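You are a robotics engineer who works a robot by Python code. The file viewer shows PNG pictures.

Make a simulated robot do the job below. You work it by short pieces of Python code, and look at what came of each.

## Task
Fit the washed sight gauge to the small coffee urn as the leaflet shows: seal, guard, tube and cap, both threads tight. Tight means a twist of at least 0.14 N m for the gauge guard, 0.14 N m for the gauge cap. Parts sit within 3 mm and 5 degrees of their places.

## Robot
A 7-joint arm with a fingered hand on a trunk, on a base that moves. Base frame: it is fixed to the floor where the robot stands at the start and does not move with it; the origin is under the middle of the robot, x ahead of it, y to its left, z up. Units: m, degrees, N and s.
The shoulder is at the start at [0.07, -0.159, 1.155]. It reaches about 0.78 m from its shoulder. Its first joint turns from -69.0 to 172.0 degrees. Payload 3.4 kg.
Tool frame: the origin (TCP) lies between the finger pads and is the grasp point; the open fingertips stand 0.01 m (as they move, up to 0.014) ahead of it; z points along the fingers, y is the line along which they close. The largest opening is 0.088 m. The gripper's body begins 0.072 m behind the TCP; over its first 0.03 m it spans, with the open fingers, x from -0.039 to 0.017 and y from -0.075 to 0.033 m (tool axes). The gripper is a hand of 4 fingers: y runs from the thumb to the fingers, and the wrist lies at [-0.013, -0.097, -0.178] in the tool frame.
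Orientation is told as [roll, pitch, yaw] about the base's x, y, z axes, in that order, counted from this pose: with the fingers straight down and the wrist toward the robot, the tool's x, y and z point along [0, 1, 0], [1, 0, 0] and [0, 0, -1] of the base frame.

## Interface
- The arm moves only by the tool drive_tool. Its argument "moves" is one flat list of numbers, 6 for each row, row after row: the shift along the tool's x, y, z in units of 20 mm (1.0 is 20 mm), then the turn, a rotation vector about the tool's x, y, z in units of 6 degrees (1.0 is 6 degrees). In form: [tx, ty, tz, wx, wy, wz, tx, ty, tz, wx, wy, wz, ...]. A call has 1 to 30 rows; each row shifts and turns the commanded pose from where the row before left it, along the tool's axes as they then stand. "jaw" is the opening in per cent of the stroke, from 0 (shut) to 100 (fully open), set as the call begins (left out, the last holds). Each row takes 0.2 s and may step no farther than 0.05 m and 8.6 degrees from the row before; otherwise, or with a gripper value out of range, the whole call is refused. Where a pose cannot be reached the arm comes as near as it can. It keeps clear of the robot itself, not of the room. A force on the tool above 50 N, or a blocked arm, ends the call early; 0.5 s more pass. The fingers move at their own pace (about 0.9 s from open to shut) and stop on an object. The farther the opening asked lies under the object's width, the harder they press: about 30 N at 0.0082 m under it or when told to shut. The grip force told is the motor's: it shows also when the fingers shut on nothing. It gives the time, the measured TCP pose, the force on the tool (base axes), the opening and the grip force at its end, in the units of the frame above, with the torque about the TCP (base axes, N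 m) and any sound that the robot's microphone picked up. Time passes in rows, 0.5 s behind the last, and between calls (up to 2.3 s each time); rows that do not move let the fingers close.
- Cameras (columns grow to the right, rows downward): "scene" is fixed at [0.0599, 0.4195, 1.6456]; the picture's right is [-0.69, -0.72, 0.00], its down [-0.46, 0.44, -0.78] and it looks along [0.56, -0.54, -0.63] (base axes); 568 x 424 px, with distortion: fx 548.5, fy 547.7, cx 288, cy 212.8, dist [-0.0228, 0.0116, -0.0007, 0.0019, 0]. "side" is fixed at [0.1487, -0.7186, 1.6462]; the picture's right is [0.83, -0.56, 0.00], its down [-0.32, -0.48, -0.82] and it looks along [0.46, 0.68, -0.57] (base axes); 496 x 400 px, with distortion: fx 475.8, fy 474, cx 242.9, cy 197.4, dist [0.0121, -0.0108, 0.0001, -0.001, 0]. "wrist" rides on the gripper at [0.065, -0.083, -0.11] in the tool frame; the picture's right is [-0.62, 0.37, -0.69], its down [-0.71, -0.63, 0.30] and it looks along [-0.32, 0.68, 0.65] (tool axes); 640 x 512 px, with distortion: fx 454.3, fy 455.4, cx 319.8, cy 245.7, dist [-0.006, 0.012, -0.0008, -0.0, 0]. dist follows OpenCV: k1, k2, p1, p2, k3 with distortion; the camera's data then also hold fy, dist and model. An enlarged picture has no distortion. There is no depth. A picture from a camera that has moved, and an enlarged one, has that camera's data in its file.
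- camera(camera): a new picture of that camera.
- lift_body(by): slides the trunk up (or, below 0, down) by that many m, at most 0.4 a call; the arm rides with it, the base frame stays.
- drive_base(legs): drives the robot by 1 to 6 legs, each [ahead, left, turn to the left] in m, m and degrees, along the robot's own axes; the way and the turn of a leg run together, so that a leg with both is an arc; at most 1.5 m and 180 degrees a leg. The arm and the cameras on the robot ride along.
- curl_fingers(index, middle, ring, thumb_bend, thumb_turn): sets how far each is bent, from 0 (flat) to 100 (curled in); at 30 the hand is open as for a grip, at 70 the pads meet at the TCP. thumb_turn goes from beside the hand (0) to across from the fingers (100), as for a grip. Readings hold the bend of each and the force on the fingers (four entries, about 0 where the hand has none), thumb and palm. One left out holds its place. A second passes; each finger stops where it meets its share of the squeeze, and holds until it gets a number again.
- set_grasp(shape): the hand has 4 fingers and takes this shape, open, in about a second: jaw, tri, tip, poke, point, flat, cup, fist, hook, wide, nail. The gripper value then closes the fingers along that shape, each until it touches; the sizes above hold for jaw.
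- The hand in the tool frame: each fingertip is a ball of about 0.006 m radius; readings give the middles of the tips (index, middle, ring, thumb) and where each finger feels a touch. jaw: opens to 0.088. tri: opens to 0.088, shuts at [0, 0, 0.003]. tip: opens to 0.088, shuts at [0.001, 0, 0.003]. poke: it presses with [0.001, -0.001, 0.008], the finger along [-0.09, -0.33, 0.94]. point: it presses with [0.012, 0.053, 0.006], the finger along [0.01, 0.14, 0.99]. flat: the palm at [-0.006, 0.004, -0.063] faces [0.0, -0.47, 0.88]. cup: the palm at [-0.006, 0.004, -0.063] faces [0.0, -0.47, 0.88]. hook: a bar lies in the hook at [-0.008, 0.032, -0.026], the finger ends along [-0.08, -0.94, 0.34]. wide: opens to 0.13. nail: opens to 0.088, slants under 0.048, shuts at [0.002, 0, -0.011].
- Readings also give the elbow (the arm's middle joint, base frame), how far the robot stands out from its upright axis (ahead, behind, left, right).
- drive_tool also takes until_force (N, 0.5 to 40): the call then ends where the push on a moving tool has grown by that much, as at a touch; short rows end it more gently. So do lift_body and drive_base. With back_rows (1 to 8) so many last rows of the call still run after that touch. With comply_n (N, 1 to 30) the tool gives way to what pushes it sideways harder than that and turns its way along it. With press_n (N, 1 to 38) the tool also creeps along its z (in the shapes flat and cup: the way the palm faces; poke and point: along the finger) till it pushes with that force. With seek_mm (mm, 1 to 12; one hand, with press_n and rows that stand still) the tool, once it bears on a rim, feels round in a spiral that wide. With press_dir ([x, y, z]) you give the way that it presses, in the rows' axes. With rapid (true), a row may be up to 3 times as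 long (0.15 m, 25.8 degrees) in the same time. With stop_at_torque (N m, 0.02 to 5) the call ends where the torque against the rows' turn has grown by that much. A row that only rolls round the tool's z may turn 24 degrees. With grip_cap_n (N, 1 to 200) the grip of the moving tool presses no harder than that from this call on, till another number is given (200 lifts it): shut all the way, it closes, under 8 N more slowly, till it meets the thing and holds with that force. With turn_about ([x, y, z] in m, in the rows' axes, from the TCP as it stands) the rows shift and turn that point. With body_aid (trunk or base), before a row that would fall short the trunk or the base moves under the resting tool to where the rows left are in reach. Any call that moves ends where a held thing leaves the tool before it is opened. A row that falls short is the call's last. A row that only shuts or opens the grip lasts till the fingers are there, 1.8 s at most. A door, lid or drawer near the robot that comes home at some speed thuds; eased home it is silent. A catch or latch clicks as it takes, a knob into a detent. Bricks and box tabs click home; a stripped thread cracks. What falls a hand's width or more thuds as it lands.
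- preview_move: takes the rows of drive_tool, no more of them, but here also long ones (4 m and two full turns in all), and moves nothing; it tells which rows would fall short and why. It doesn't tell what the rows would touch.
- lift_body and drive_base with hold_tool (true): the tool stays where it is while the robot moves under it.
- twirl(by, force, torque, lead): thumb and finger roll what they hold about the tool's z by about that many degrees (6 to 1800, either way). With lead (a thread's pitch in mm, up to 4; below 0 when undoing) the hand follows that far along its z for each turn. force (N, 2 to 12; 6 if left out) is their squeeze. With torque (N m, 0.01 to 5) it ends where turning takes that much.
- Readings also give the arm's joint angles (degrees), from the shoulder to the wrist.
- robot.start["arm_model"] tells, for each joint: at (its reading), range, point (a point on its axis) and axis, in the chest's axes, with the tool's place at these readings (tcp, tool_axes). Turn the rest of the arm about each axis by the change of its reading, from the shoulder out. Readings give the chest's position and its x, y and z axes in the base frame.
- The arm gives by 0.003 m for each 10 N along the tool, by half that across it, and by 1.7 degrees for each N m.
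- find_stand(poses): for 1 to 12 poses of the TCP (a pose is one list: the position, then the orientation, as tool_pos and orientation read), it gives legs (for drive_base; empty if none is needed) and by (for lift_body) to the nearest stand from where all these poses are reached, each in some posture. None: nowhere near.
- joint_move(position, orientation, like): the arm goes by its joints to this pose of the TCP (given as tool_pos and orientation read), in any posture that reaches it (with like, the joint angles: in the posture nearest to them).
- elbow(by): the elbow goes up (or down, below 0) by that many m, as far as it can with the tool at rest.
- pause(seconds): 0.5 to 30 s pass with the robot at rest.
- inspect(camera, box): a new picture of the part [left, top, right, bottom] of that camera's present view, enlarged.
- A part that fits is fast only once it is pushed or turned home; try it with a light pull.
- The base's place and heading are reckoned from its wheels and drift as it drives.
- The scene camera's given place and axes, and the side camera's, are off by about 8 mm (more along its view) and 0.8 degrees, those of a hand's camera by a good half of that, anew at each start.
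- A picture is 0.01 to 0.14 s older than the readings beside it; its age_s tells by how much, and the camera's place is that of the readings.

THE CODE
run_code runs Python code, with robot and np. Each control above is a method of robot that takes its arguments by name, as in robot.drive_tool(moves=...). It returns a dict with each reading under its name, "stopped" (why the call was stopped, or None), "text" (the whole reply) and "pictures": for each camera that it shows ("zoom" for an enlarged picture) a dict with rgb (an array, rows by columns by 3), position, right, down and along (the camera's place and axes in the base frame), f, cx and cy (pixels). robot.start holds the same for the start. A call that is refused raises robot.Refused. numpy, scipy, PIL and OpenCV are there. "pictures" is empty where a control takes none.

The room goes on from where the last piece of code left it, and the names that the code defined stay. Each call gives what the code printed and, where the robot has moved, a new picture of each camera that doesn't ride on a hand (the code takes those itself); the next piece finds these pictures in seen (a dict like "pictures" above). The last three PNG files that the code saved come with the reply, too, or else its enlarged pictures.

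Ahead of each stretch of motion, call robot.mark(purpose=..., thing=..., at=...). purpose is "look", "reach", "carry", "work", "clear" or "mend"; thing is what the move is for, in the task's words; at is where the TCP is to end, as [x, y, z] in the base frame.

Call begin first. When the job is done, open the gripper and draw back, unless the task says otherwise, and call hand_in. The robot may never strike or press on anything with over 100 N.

Request:
begin()

```text
The code runs in /workdir/runs/start0.
time_s: 0.0
tool_pos: [0.2696, -0.4381, 1.2236]
orientation: [0.2, 0.0, -0.1]
contact_force: [-0.4, -0.1, 0.3]
moment: [0.0, 0.01, 0.0]
grip_width: 0.0878
grasp_force: 0.0
shape: jaw
bend: [30.0, 30.0, 30.0, 30.0, 97.0]
finger forces: [0.1, 0.1, 0.0, 0.1, 0.1, 0.0]
fingertips: [[0.0055, 0.0492, 0.0017], [-0.009, 0.0503, 0.0028], [-0.0228, 0.0496, 0.0], [0.0005, -0.0501, 0.0008]]
joint angles: [162.3, -6.1, -85.9, 104.7, -124.3, 81.8, 85.3]
elbow: [0.1578, -0.1566, 1.4233]
trunk travel left (down, up): [-0.777, 0.063]
robot x, y, heading: [0.0023, 0.0024, 0.3]
stands out: [0.333, 0.225, 0.225, 0.49]
chest position: [-0.0005, -0.0013, 1.1547]
chest axes: [[1.0, 0.0, 0.0], [0.0, 1.0, 0.0013], [0.0, -0.0013, 1.0]]
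at 0 s; pictures: scene, side
```

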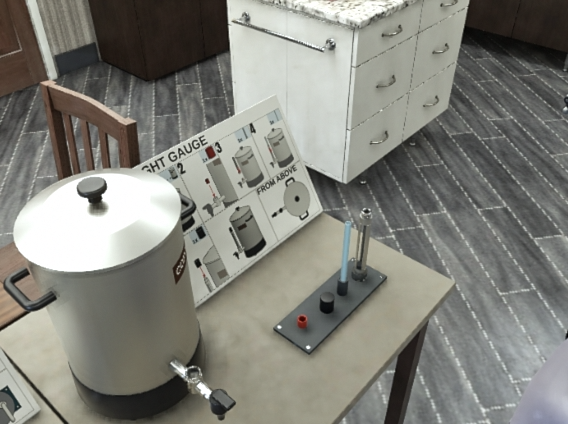

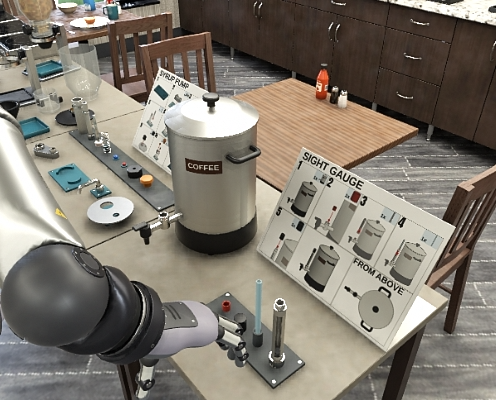

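```python
from PIL import Image
import json
print({k:(v if k not in('pictures',) else None) for k,v in robot.start.items() if k!='text'})
def save(p,name,scale=1):
    im=Image.fromarray(np.asarray(p['rgb']).astype(np.uint8))
    if scale!=1: im=im.resize((int(im.width*scale),int(im.height*scale)),Image.LANCZOS)
    im.save(name)
def zoom(cam,box,name=None,scale=1):
    r=robot.inspect(camera=cam,box=box)
    p=r['pictures']['zoom']
    if name: save(p,name,scale)
    return p
z1=zoom('side',[255,140,455,350],'a.png')
print(z1['rgb'].shape,{k:v for k,v in z1.items() if k!='rgb'})
z2=zoom('scene',[130,90,330,310],'b.png')
z3=zoom('scene',[260,190,400,360],'c.png')
```

```text
{'stopped': None, 'time_s': 0.0, 'tool_pos': [0.2696, -0.4381, 1.2236], 'orientation': [0.2, 0.0, -0.1], 'contact_force': [-0.4, -0.1, 0.3], 'moment': [0.0, 0.01, 0.0], 'grip_width': 0.0878, 'grasp_force': 0.0, 'shape': 'jaw', 'bend': [30.0, 30.0, 30.0, 30.0, 97.0], 'finger forces': [0.1, 0.1, 0.0, 0.1, 0.1, 0.0], 'fingertips': [[0.0055, 0.0492, 0.0017], [-0.009, 0.0503, 0.0028], [-0.0228, 0.0496, 0.0], [0.0005, -0.0501, 0.0008]], 'joint angles': [162.3, -6.1, -85.9, 104.7, -124.3, 81.8, 85.3], 'elbow': [0.1578, -0.1566, 1.4233], 'trunk travel left (down, up)': [-0.777, 0.063], 'robot x, y, heading': [0.0023, 0.0024, 0.3], 'stands out': [0.333, 0.225, 0.225, 0.49], 'chest position': [-0.0005, -0.0013, 1.1547], 'chest axes': [[1.0, 0.0, 0.0], [0.0, 1.0, 0.0013], [0.0, -0.0013, 1.0]], 'pictures': None, 'arm_model': {'at': [162.31, -6.14, -85.9, 104.65, -124.25, 81.81, 85.3], 'range': [[-66.0, 170.0], [-23.0, 147.0], [-147.0, 147.0], [2.0, 144.0], [-164.0, 164.0], [-115.0, 115.0], [-172.0, 172.0]], 'point': [[0.07, -0.0907, 0.0004], [0.07, -0.1573, 0.0005], [0.0954, -0.1482, 0.0799], [0.1574, -0.1554,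 0.2677], [0.1685, -0.2518, 0.2794], [0.1726, -0.448, 0.2474], [0.2057, -0.448, 0.2035]], 'axis': [[0.0, -1.0, 0.0013], [0.9527, -0.0004, -0.3039], [0.3022, 0.1082, 0.9471], [0.9479, 0.0707, -0.3105], [0.0208, -0.9867, -0.161], [0.7962, -0.081, 0.5996], [0.6015, -0.0013, -0.7989]], 'slides': [False, False, False, False, False, False, False], 'tcp': [0.2694, -0.4356, 0.0695], 'tool_axes': [[0.0001, 1.0, -0.0016], [1.0, -0.0001, -0.0004], [-0.0004, -0.0016, -1.0]]}}
(394, 496, 3) {'position': array([ 0.1487, -0.7186,  1.6462]), 'right': array([ 0.8301, -0.5576,  0.    ]), 'down': array([-0.3194, -0.4755, -0.8197]), 'along': array([ 0.457 ,  0.6804, -0.5728]), 'f': 890.6, 'cx': 38.2, 'cy': 107.8, 'age_s': 0.104}
at 0 s; pictures: a.png, b.png, c.png
```

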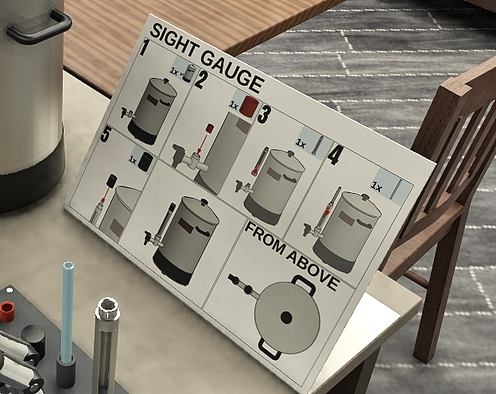

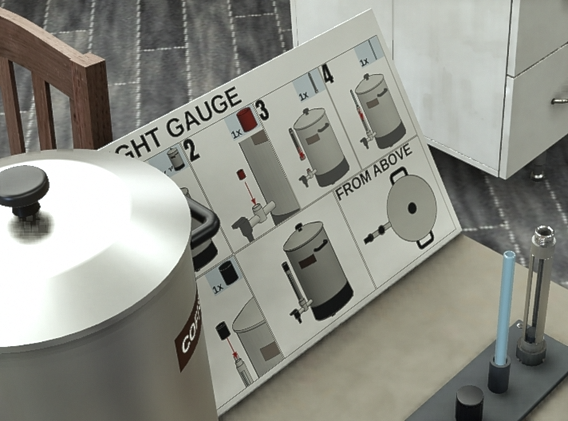

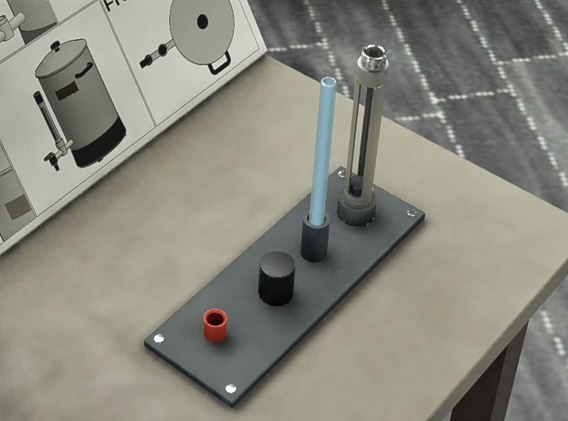

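```python
z=zoom('side',[310,165,375,245],'a.png',2)
z=zoom('side',[345,190,445,280],'b.png',2)
z=zoom('side',[260,205,360,295],'c.png',2)
```

```text
at 0 s; pictures: a.png, b.png, c.png
```

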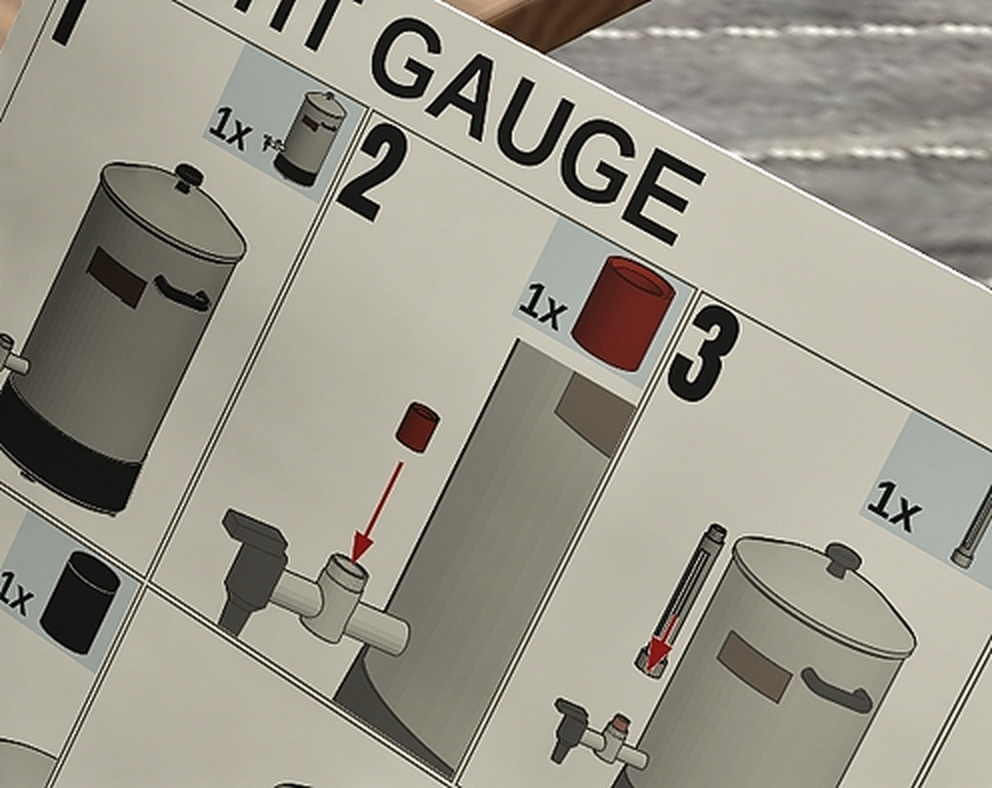

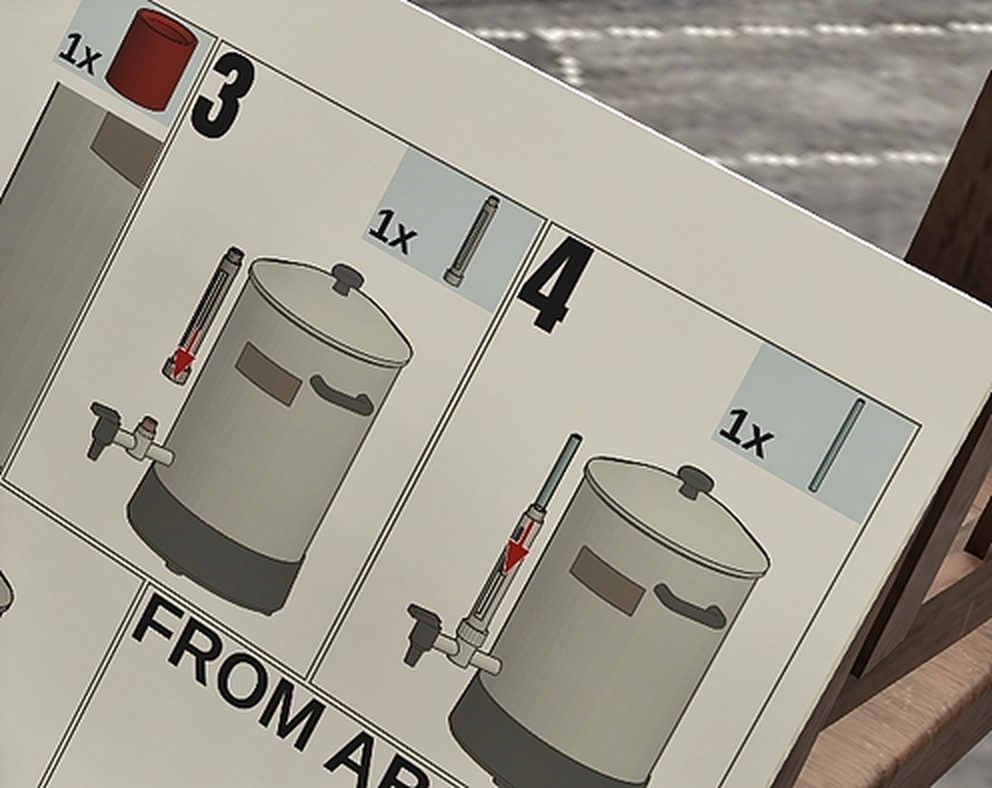

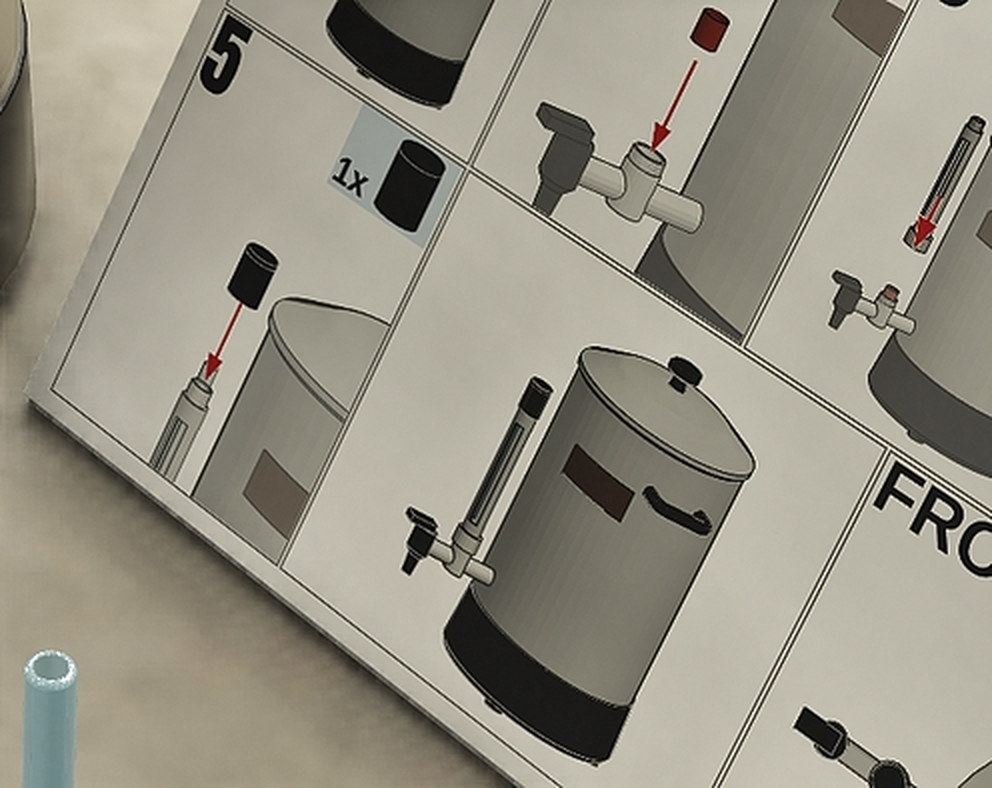

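```python
z=zoom('scene',[155,350,250,424],'a.png',2)
z=zoom('scene',[185,115,295,225],'b.png',2)
z=zoom('side',[125,195,205,255],'c.png',2)
```

```text
at 0 s; pictures: a.png, b.png, c.png
```

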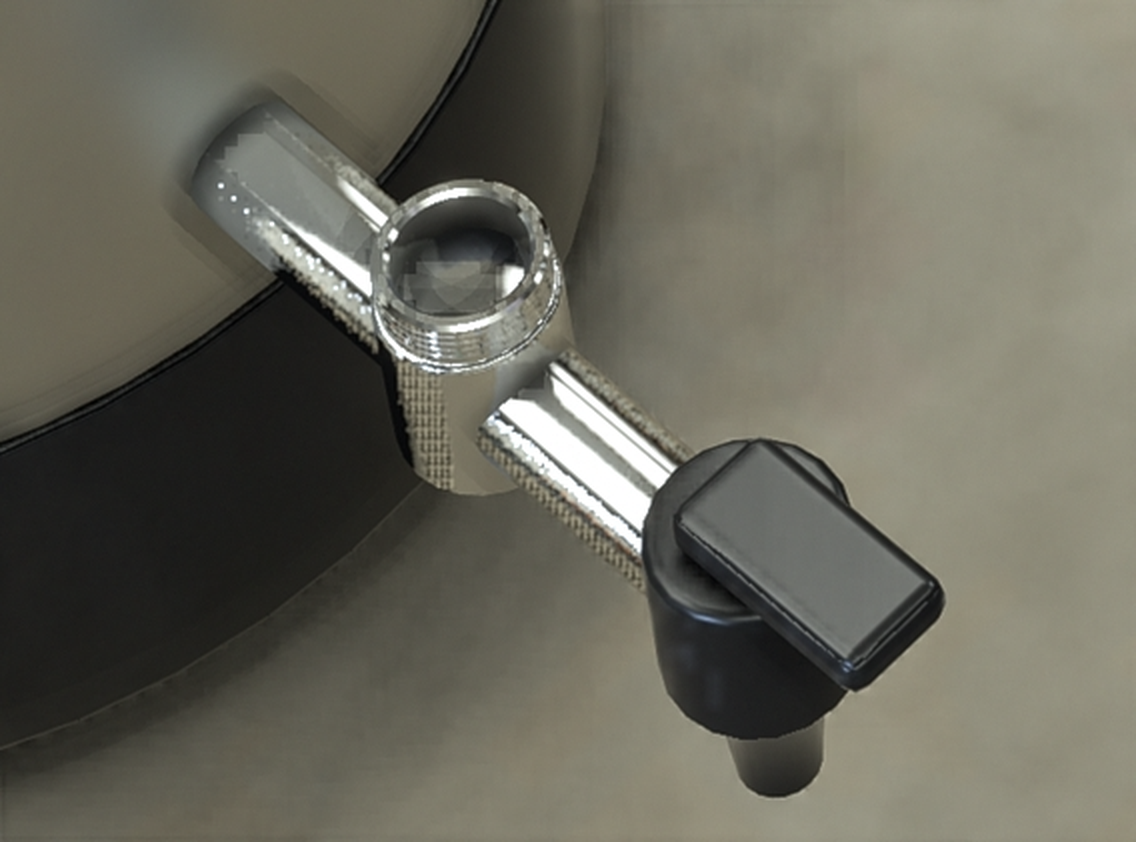

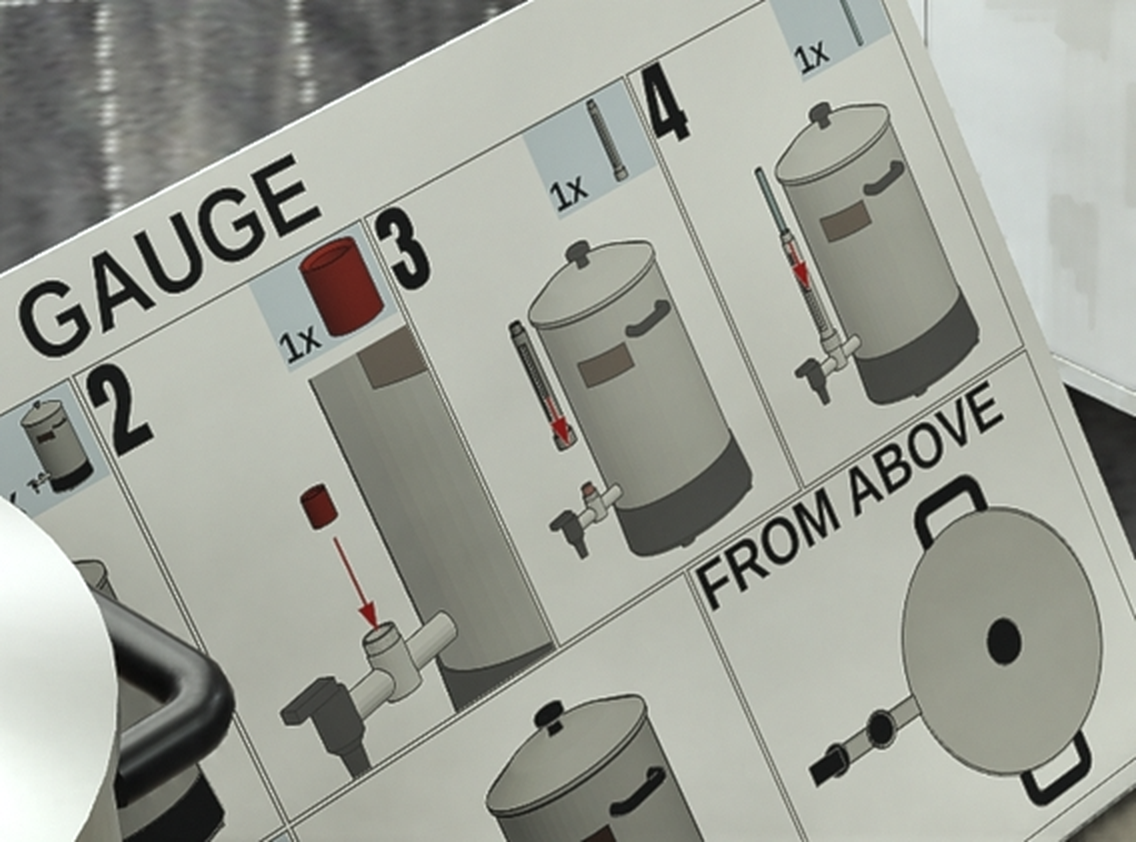

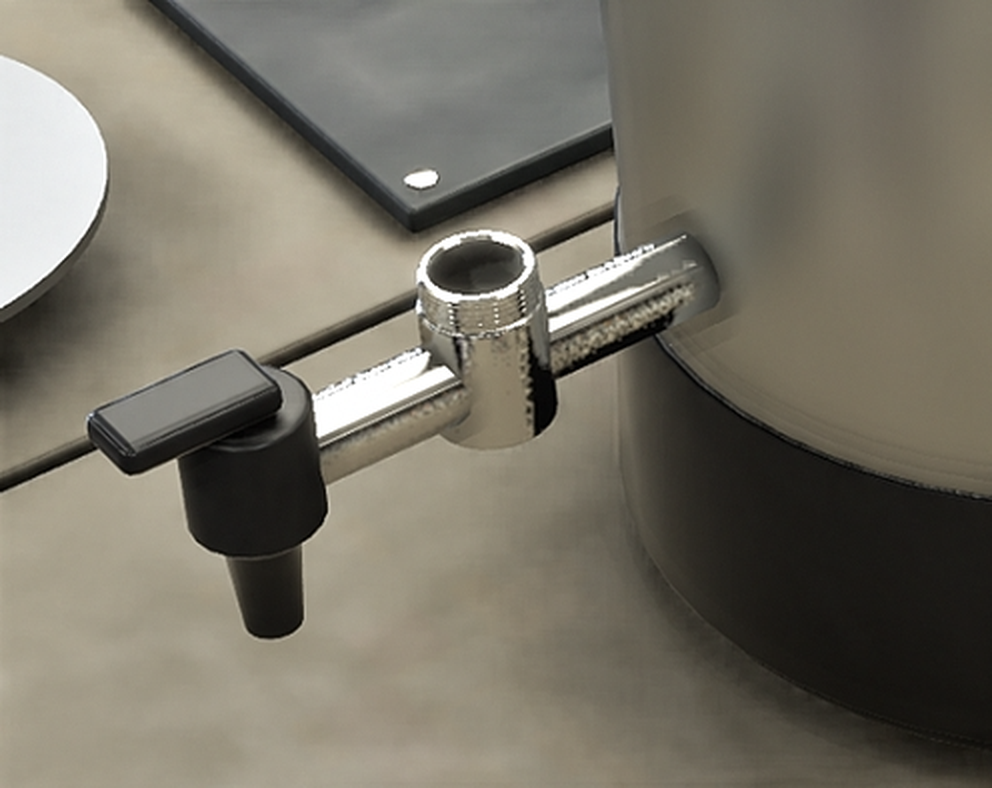

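```python
Z={}
Z['side_f']=zoom('side',[125,195,205,255])
Z['scene_f']=zoom('scene',[155,350,250,424])
Z['side_t']=zoom('side',[200,270,320,395],'a.png',2)
Z['scene_t1']=zoom('scene',[270,270,370,360],'b.png',2)
Z['scene_t2']=zoom('scene',[310,200,410,300],'c.png',2)
for k,v in Z.items(): print(k,v['rgb'].shape,v['f'],v['cx'],v['cy'],v['position'],v['right'],v['down'],v['along'])
```

```text
side_f (394, 496, 3) 2955.7 731.0 24.9 [ 0.1487 -0.7186  1.6462] [ 0.8301 -0.5576  0.    ] [-0.3194 -0.4755 -0.8197] [ 0.457   0.6804 -0.5728]
scene_f (421, 568, 3) 3077.6 766.8 -772.8 [0.0599 0.4195 1.6456] [-0.6906 -0.7233  0.    ] [-0.4562  0.4356 -0.776 ] [ 0.5612 -0.5359 -0.6307]
side_t (394, 496, 3) 1498.9 193.9 -229.4 [ 0.1487 -0.7186  1.6462] [ 0.8301 -0.5576  0.    ] [-0.3194 -0.4755 -0.8197] [ 0.457   0.6804 -0.5728]
scene_t1 (421, 568, 3) 2553.9 135.0 -266.9 [0.0599 0.4195 1.6456] [-0.6906 -0.7233  0.    ] [-0.4562  0.4356 -0.776 ] [ 0.5612 -0.5359 -0.6307]
scene_t2 (421, 568, 3) 2304.4 -18.7 53.8 [0.0599 0.4195 1.6456] [-0.6906 -0.7233  0.    ] [-0.4562  0.4356 -0.776 ] [ 0.5612 -0.5359 -0.6307]
at 0 s; pictures: a.png, b.png, c.png
```

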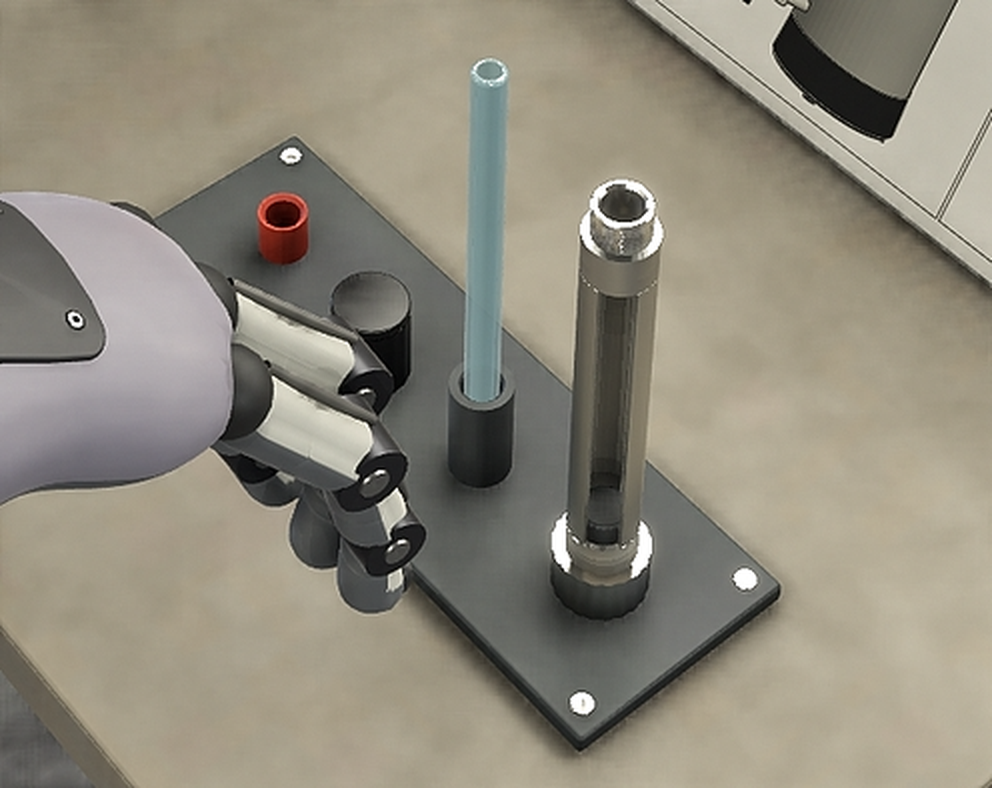

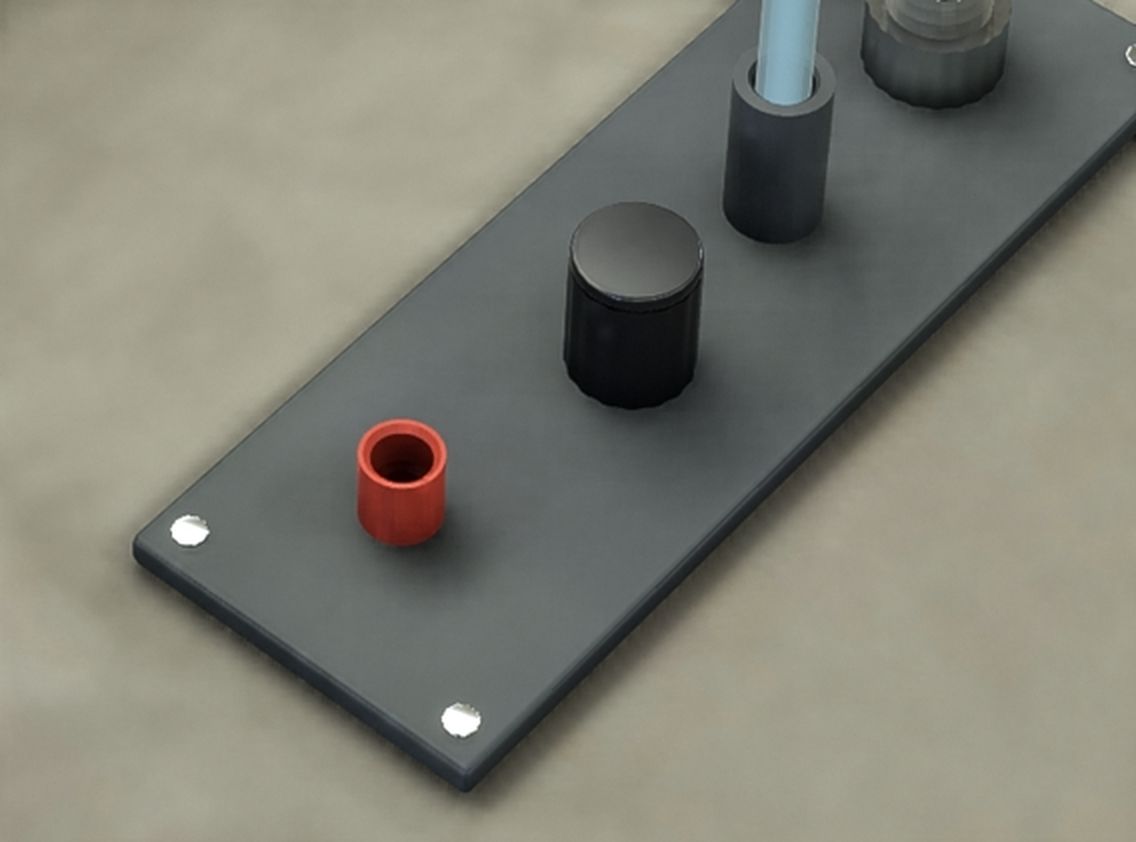

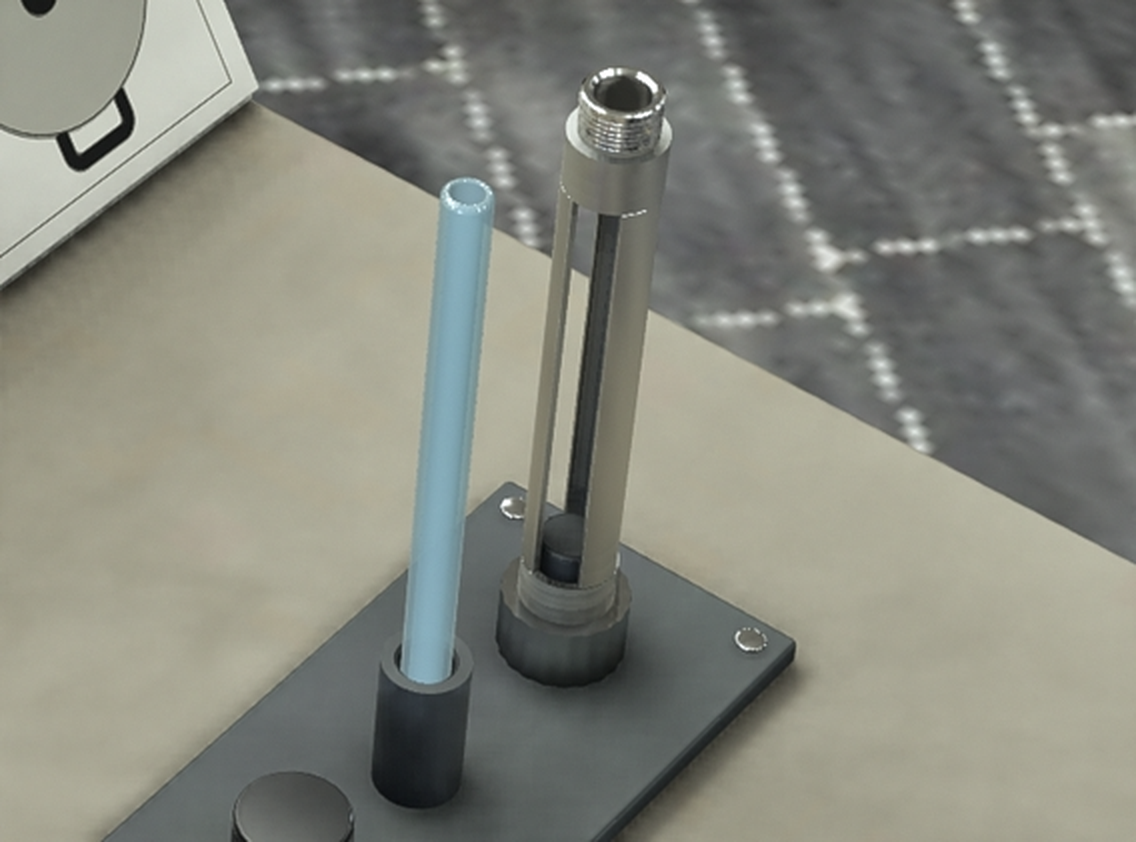

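```python
def ray(p,u,v,s=1):
    u=(u+0.5)/s-0.5; v=(v+0.5)/s-0.5
    d=np.array(p['right'])*(u-p['cx'])/p['f']+np.array(p['down'])*(v-p['cy'])/p.get('fy',p['f'])+np.array(p['along'])
    return np.array(p['position'],float),d/np.linalg.norm(d)
def tri(rays):
    A=np.zeros((3,3));b=np.zeros(3)
    for o,d in rays:
        M=np.eye(3)-np.outer(d,d);A+=M;b+=M@o
    x=np.linalg.solve(A,b)
    return x,[np.linalg.norm(np.cross(x-o,d)) for o,d in rays]
def proj(p,X,s=1):
    q=np.array(X)-np.array(p['position'])
    z=q@np.array(p['along'])
    u=p['f']*(q@np.array(p['right']))/z+p['cx'];v=p.get('fy',p['f'])*(q@np.array(p['down']))/z+p['cy']
    return np.array([(u+0.5)*s-0.5,(v+0.5)*s-0.5]),z
np.set_printoptions(precision=4,suppress=True,linewidth=160)
obs={
'sock':[('side_f',477,264),('scene_f',461,255)],
'seal':[('side_t',283,212),('scene_t1',401,453)],
'cap':[('side_t',371,301),('scene_t1',636,251)],
'tube':[('side_t',489,71),('scene_t2',466,193)],
'guard':[('side_t',623,203),('scene_t2',623,93)],
'holder':[('side_t',481,385),('scene_t2',426,664)],
's1':[('side_t',291,155),('scene_t1',190,530)],
's3':[('side_t',745,579),('scene_t2',515,508)],
's4':[('side_t',582,703),('scene_t2',751,639)],
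'lever1':[('side_f',243,352),('scene_f',680,518)],
}
P={}
for k,o in obs.items():
    x,e=tri([ray(Z[c],u,v,2) for c,u,v in o]);P[k]=x
    print(k,x,np.round(e,4),[round(proj(Z[c],x)[1],3) for c,u,v in o],[ round(proj(Z[c],x)[1]/Z[c]['f']/2*1000,4) for c,u,v in o])
r=robot.camera(camera='wrist');w=r['pictures']['wrist'];save(w,'a.png');print({k:v for k,v in w.items() if k!='rgb'})
```

```text
sock [0.5164 0.1835 0.9284] [0.0016 0.0016] [np.float64(1.193), np.float64(0.835)] [np.float64(0.2018), np.float64(0.1357)]
seal [ 0.5367 -0.074   0.826 ] [0.0012 0.0012] [np.float64(1.086), np.float64(1.049)] [np.float64(0.3622), np.float64(0.2054)]
cap [ 0.5321 -0.1381  0.8423] [0.0009 0.0009] [np.float64(1.031), np.float64(1.07)] [np.float64(0.3438), np.float64(0.2096)]
tube [ 0.5401 -0.1927  0.9941] [0.0017 0.0017] [np.float64(0.91), np.float64(1.008)] [np.float64(0.3036), np.float64(0.2188)]
guard [ 0.5453 -0.2525  0.9864] [0.0011 0.0011] [np.float64(0.876), np.float64(1.048)] [np.float64(0.2923), np.float64(0.2274)]
holder [ 0.5398 -0.1924  0.8482] [0.0008 0.0008] [np.float64(0.994), np.float64(1.1)] [np.float64(0.3315), np.float64(0.2387)]
s1 [ 0.5623 -0.0384  0.809 ] [0.0012 0.0012] [np.float64(1.131), np.float64(1.055)] [np.float64(0.3774), np.float64(0.2065)]
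s3 [ 0.584  -0.2797  0.8105] [0.0008 0.0008] [np.float64(0.976), np.float64(1.196)] [np.float64(0.3256), np.float64(0.2594)]
s4 [ 0.5122 -0.2867  0.8109] [0.0004 0.0004] [np.float64(0.938), np.float64(1.159)] [np.float64(0.313), np.float64(0.2514)]
lever1 [0.4657 0.1857 0.9261] [0.0012 0.0012] [np.float64(1.173), np.float64(0.807)] [np.float64(0.1984), np.float64(0.1311)]
{'position': array([ 0.1867, -0.3741,  1.3321]), 'right': array([ 0.3699, -0.6198,  0.6921]), 'down': array([-0.6301, -0.7148, -0.3033]), 'along': array([ 0.6828, -0.324 , -0.655 ]), 'f': 454.3, 'cx': 319.8, 'cy': 245.7, 'fy': 455.4, 'dist': array([-0.006 ,  0.012 , -0.0008, -0.    ,  0.    ]), 'model': 'radial', 'age_s': 0.099}
at 0 s; pictures: a.png
```

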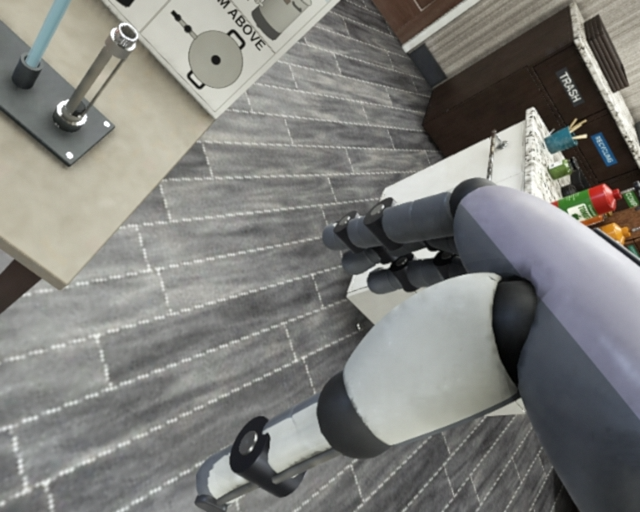

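```python
Z['side_u']=zoom('side',[130,80,280,260],'a.png',2)
Z['scene_u']=zoom('scene',[0,150,250,424],'b.png',2)
Z['side_h']=zoom('side',[0,200,260,400],'c.png',2)
```

```text
at 0 s; pictures: a.png, b.png, c.png
```

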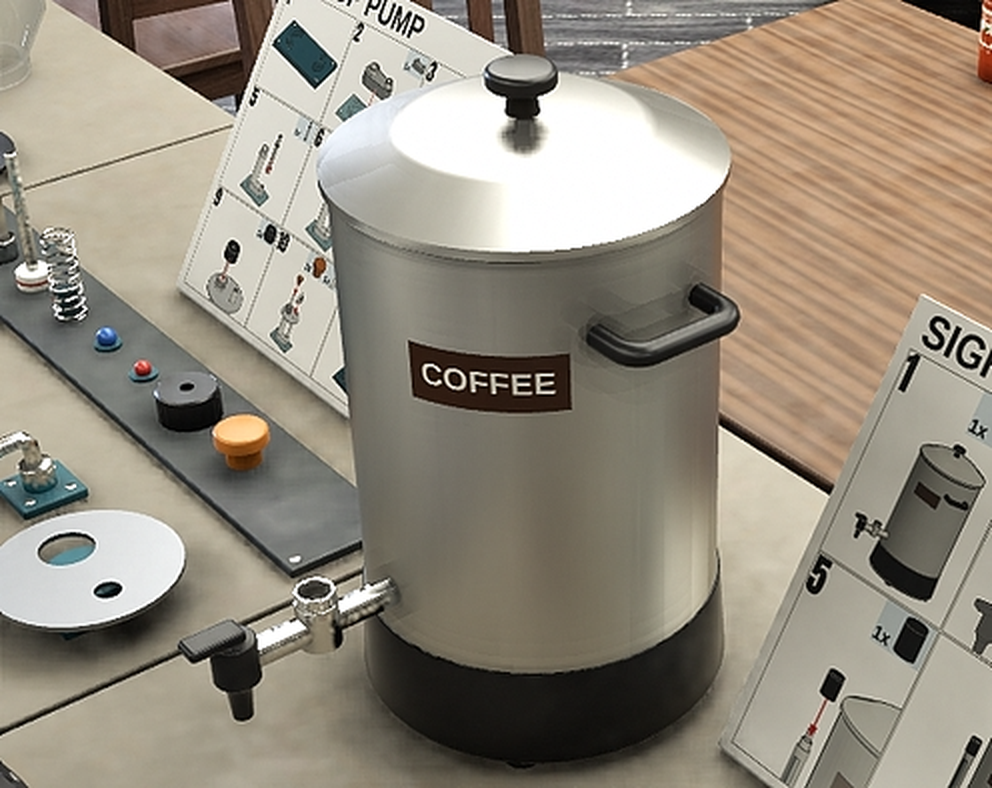

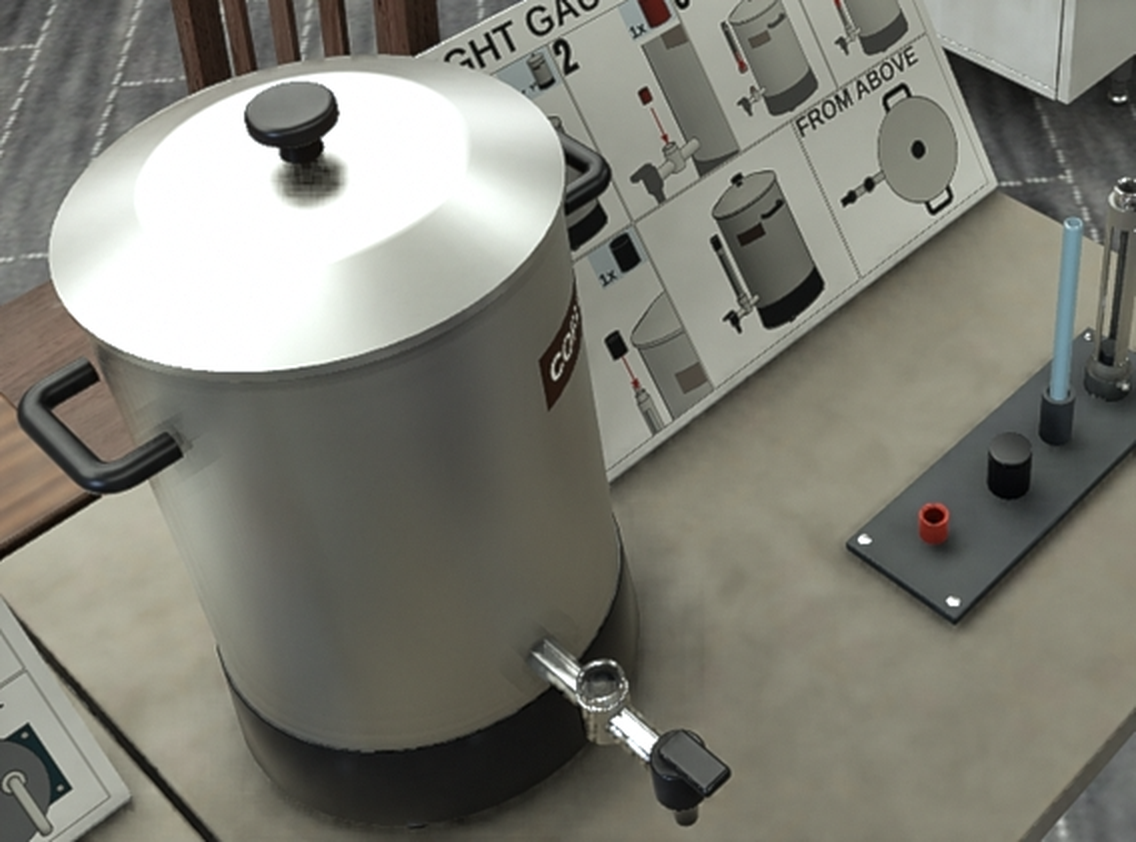

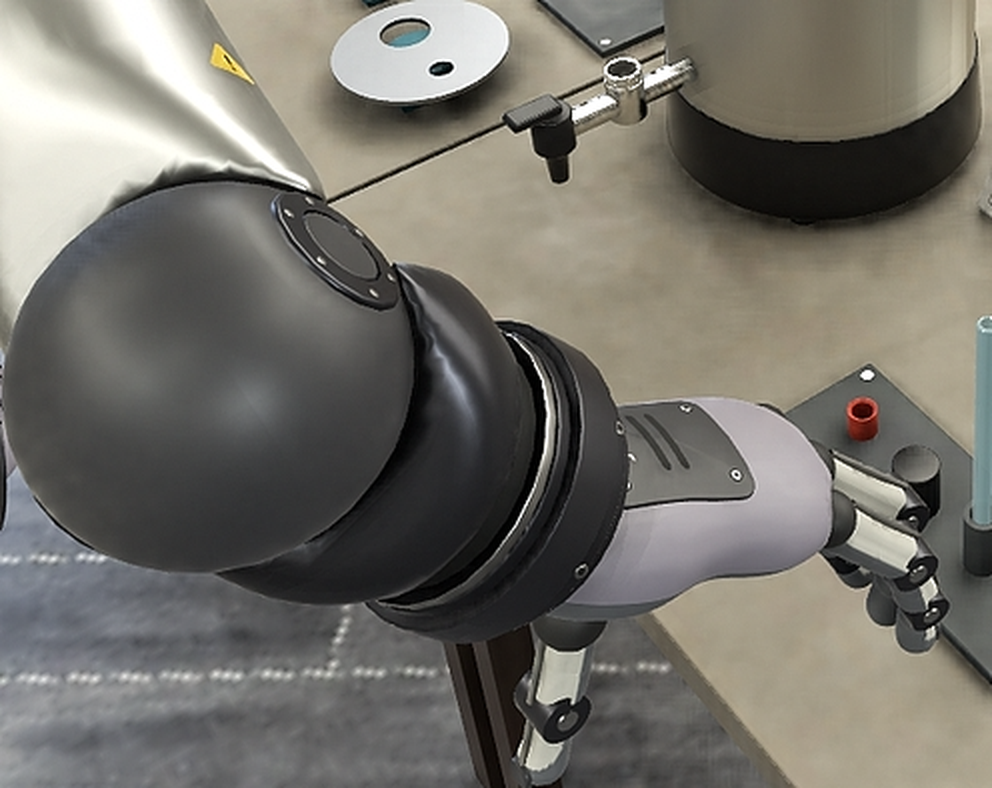

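```python
from scipy.optimize import least_squares
from scipy.spatial.transform import Rotation as Rot
k,e=tri([ray(Z['side_u'],521,70,2),ray(Z['scene_u'],291,108,2)]);print('knob',k,e)
def onz(p,u,v,z,s=2):
    o,d=ray(p,u,v,s);return o+d*(z-o[2])/d[2]
rimpts=[('side_u',318,165),('side_u',732,160),('side_u',520,254),('side_u',400,236),('side_u',660,228),('scene_u',50,255),('scene_u',250,374),('scene_u',565,175),('scene_u',400,345),('scene_u',120,349),('scene_u',500,280)]
def res(q): return [np.linalg.norm(onz(Z[c],u,v,q[2])[:2]-q[:2])-q[3] for c,u,v in rimpts]
s=least_squares(res,[0.67,0.18,1.15,0.11]);print('rim',s.x,s.fun)
# wall silhouettes
for c,u,v in [('side_u',345,350),('side_u',362,560),('side_u',720,400),('scene_u',160,510),('scene_u',600,450)]:
    o,d=ray(Z[c],u,v,2);dd=d[:2]/np.linalg.norm(d[:2]);q=s.x[:2]-o[:2];print(c,dd[0]*q[1]-dd[1]*q[0])
R0=np.array([[0,1,0],[1,0,0],[0,0,-1]],float).T
def Rof(o): return Rot.from_euler('xyz',o,degrees=True).as_matrix()@R0
def Oof(R): return Rot.from_matrix(R@R0.T).as_euler('xyz',degrees=True)
st=robot.start
for t in st['fingertips']:
    X=np.array(st['tool_pos'])+Rof(st['orientation'])@np.array(t);print(X,proj(Z['side_t'],X,2),proj(Z['side_h'],X,2))
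for n,(c,u,v) in {'leafL':('side_u',720,750),'leafR':('scene_u',998,187)}.items(): print(n,onz(Z[c],u,v,0.803))
print('table edge',onz(Z['scene_u'],1020,841,0.803),onz(Z['scene_u'],1135,710,0.803))
print(tri([ray(Z['side_u'],925,296,2),ray(Z['scene_u'],1,1,2)]))
```

```text
knob [0.6755 0.1986 1.2043] [np.float64(0.0033744911810522256), np.float64(0.0033744911810522906)]
rim [0.6784 0.1983 1.1512 0.1136] [ 0.0039 -0.003   0.004   0.0029  0.0001  0.0031 -0.0025  0.0002 -0.0023 -0.0012 -0.0053]
side_u -0.11279071519827955
side_u -0.11533916557704854
side_u 0.10640078447420137
scene_u -0.11144866847872542
scene_u 0.10912107485766576
[ 0.3188 -0.4327  1.2219] (array([282.299 , 457.9258]), np.float64(0.5153080774711006)) (array([862.2819, 559.1017]), np.float64(0.5153080774711006))
[ 0.3199 -0.4472  1.2208] (array([333.5927, 518.0306]), np.float64(0.5065938639336468)) (array([893.4537, 595.6281]), np.float64(0.5065938639336468))
[ 0.3192 -0.461   1.2235] (array([375.3088, 567.7983]), np.float64(0.49529144438869827)) (array([918.8051, 625.8726]), np.float64(0.49529144438869827))
[ 0.2195 -0.4375  1.2228] (array([-241.7284,  768.6953]), np.float64(0.4661323456511437)) (array([543.824 , 747.9602]), np.float64(0.4661323456511437))
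leafL [0.7113 0.0551 0.803 ]
leafR [ 0.7555 -0.3634  0.803 ]
table edge [0.3586 0.0379 0.803 ] [ 0.3681 -0.0701  0.803 ]
(array([1.0097, 0.2058, 1.0375]), [np.float64(0.07506059959931279), np.float64(0.07506059959931237)])
at 0 s; pictures: none, as the robot has not moved
```

```python
last=dict(robot.start)
def pose(r=None):
    r=r or last
    return np.array(r['tool_pos'],float),Rof(r['orientation'])
def rows_from(p,R,path):
    out=[]
    for q,Q in path:
        t=R.T@(q-p)/0.02; w=np.degrees(Rot.from_matrix(R.T@Q).as_rotvec())/6
        out+=list(t)+list(w); p,R=q,Q
    return [float(x) for x in out]
def prev(targets,start=None):
    p,R=start or pose()
    path=[(np.array(t[:3],float),Rof(t[3:])) for t in targets]
    try:
        r=robot.preview_move(moves=rows_from(p,R,path));print(r['text']);return r
    except robot.Refused as e: print('refused',e)
r=prev([[0.45,-0.1,1.05,0,0,10],[0.5367,-0.074,0.88,0,0,10],[0.5367,-0.074,0.818,0,0,10],[0.5367,-0.074,0.9,0,0,10],[0.48,0.1,0.99,0,0,70],[0.516,0.1835,0.97,0,0,90],[0.516,0.1835,0.935,0,0,90]])
print({k:v for k,v in r.items() if k!='text'})
print(robot.find_stand(poses=[[0.5367,-0.074,0.818,0,0,10],[0.516,0.1835,0.935,0,0,90],[0.545,-0.2525,0.968,0,0,30],[0.516,0.1835,1.08,0,0,90],[0.516,0.1835,1.08,0,0,20],[0.516,0.1835,1.3,0,0,60],[0.532,-0.138,0.83,0,0,30]])['text'])
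```

```text
would fall short: row 1, 2, 3, 4, 5, 6, 7 (row 1: the arm would meet the robot's body; short by 0.326 m and 8.0 degrees; another posture of the arm reaches the last pose; with body_aid the robot looks for a place from which the rows are in reach)
fingertips at the last pose, as now bent (base frame): [[0.51, 0.232, 0.93], [0.524, 0.233, 0.929], [0.538, 0.233, 0.932], [0.515, 0.133, 0.932]]
{'stopped': None, 'would fall short': "row 1, 2, 3, 4, 5, 6, 7 (row 1: the arm would meet the robot's body; short by 0.326 m and 8.0 degrees; another posture of the arm reaches the last pose; with body_aid the robot looks for a place from which the rows are in reach)", 'fingertips at the last pose, as now bent (base frame)': [[0.51, 0.232, 0.93], [0.524, 0.233, 0.929], [0.538, 0.233, 0.932], [0.515, 0.133, 0.932]], 'pictures': {}}
legs: [[0.075, 0.075, 0.0], [0.0, 0.0, 15.0]]
by: 0.0
at 0 s; pictures: scene, side
```

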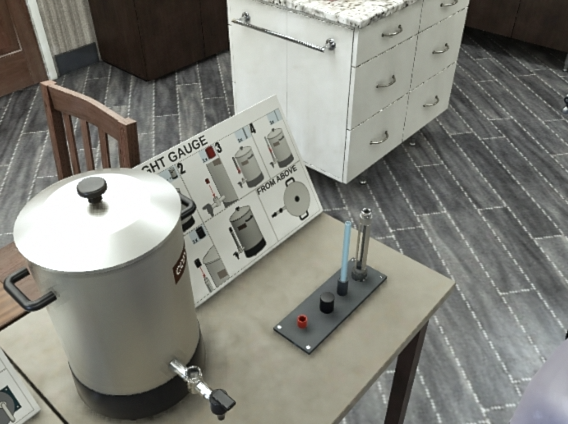

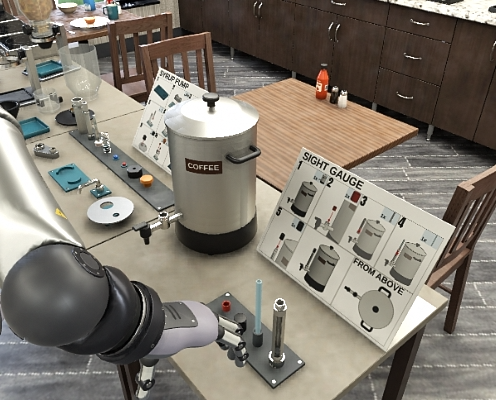

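```python
am=robot.start['arm_model']
q0=np.array(am['at']);rng=np.array(am['range']);pts=np.array(am['point']);axs=np.array(am['axis']);axs/=np.linalg.norm(axs,axis=1)[:,None]
tcp0=np.array(am['tcp']);Rt0=np.array(am['tool_axes']).T
def rod(a,t):
    K=np.array([[0,-a[2],a[1]],[a[2],0,-a[0]],[-a[1],a[0],0]]);return np.eye(3)+np.sin(t)*K+(1-np.cos(t))*K@K
def fk(q,full=False):
    R=np.eye(3);t=np.zeros(3);PP=[];AA=[]
    for i in range(7):
        PP.append(R@pts[i]+t);AA.append(R@axs[i])
        Ri=rod(axs[i],np.radians(q[i]-q0[i]));ti=pts[i]-Ri@pts[i]
        t=R@ti+t;R=R@Ri
    if full: return R@tcp0+t,R@Rt0,np.array(PP),np.array(AA)
    return R@tcp0+t,R@Rt0
def tochest(p,R,base):
    Rb=rod(np.array([0,0,1.]),np.radians(base[3]));return Rb.T@(p-np.array(base[:3])),Rb.T@R
def ik(p,R,qs,it=80):
    q=np.array(qs,float)
    for i in range(it):
        pp,RR,PP,AA=fk(q,True)
        e=np.r_[p-pp,0.3*Rot.from_matrix(R@RR.T).as_rotvec()]
        if np.linalg.norm(e)<2e-4: return q,True
        J=np.vstack([np.cross(AA,pp-PP).T,0.3*AA.T])
        dq=np.degrees(J.T@np.linalg.solve(J@J.T+1e-4*np.eye(6),e))
        dq*=min(1,20/np.abs(dq).max());q=np.clip(q+dq,rng[:,0],rng[:,1])
    return q,False
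rs=np.random.RandomState(0)
def iks(t,base=(0,0,1.1547,0),n=40):
    p,R=tochest(np.array(t[:3]),Rof(t[3:]),base);out=[]
    for i in range(n):
        q,ok=ik(p,R,rs.uniform(rng[:,0],rng[:,1]))
        if ok: out.append(q)
    return out
def margin(q): return np.minimum(q-rng[:,0],rng[:,1]-q).min()
print(fk([0,0,0,0,0,0,0],True))
for t in [[0.5367,-0.074,0.818,0,0,10],[0.516,0.1835,0.935,0,0,90],[0.516,0.1835,1.08,0,0,90],[0.516,0.1835,1.3,0,0,90]]:
    o=sorted(iks(t),key=lambda q:-margin(q));print(t,len(o))
    for q in o[:6]: print('  ',q.round(0),round(margin(q)),fk(q,True)[2][3].round(3))
```

```text
(array([ 0.0402, -0.1457, -0.7719]), array([[ 0.    ,  0.7986, -0.6019],
       [ 1.    , -0.0009, -0.0011],
       [-0.0015, -0.6019, -0.7986]]), array([[ 0.07  , -0.0907,  0.0004],
       [ 0.07  , -0.1573,  0.0005],
       [ 0.0699, -0.1574, -0.0834],
       [ 0.0413, -0.1577, -0.2792],
       [ 0.0699, -0.1577, -0.3727],
       [ 0.0698, -0.158 , -0.5715],
       [ 0.0699, -0.1581, -0.6265]]), array([[ 0.    , -1.    ,  0.0013],
       [-1.    , -0.    ,  0.    ],
       [-0.0001, -0.0013, -1.    ],
       [ 0.    ,  1.    , -0.0013],
       [-0.0001, -0.0014, -1.    ],
       [ 0.    , -1.    ,  0.0014],
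       [-0.0001, -0.0014, -1.    ]]))
[0.5367, -0.074, 0.818, 0, 0, 10] 12
   [  62.   44.   96.  101.   36.   58. -121.] 43 [ 0.267 -0.331 -0.101]
   [107.  27.  36. 101.  40.  33. -79.] 43 [ 0.323 -0.268  0.052]
   [  63.   44.   95.  101.   36.   57. -120.] 43 [ 0.269 -0.331 -0.097]
   [108.  25.  33. 101.  39.  31. -75.] 43 [ 0.325 -0.26   0.059]
   [111.  20.  28. 101.  37.  28. -67.] 43 [ 0.328 -0.24   0.074]
   [  55.   43.  105.  101.   34.   61. -126.] 42 [ 0.257 -0.327 -0.122]
[0.516, 0.1835, 0.935, 0, 0, 90] 15
   [ 84.   3.  91.  61. -73. -57. -39.] 26 [ 0.35  -0.146 -0.028]
   [ 83.   3.  93.  61. -76. -58. -39.] 26 [ 0.349 -0.146 -0.033]
   [ 81.   3.  96.  61. 102.  60. 142.] 26 [ 0.348 -0.145 -0.04 ]
   [ 80.   3.  99.  61. -81. -61. -38.] 26 [ 0.347 -0.144 -0.046]
   [ 92.   3.  77.  61. -57. -50. -43.] 26 [ 0.351 -0.143  0.005]
   [ 76.   2. 106.  61. -88. -65. -38.] 25 [ 0.344 -0.141 -0.062]
[0.516, 0.1835, 1.08, 0, 0, 90] 15
   [104.   2.  87.  57. 125.  65. 142.] 25 [ 0.342 -0.138  0.068]
   [105.   2.  86.  57. 126.  65. 142.] 25 [ 0.342 -0.137  0.07 ]
   [109.   1.  78.  57. -44. -62. -41.] 24 [ 0.337 -0.135  0.087]
   [109.   1.  79.  57. 135.  62. 139.] 24 [ 0.337 -0.135  0.086]
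   [ 93.   0. 107.  57. -76. -75. -33.] 23 [ 0.349 -0.132  0.025]
   [ 91.  -0. 111.  57. -80. -77. -33.] 23 [ 0.349 -0.13   0.017]
[0.516, 0.1835, 1.3, 0, 0, 90] 0
at 0 s; pictures: none, as the robot has not moved
```

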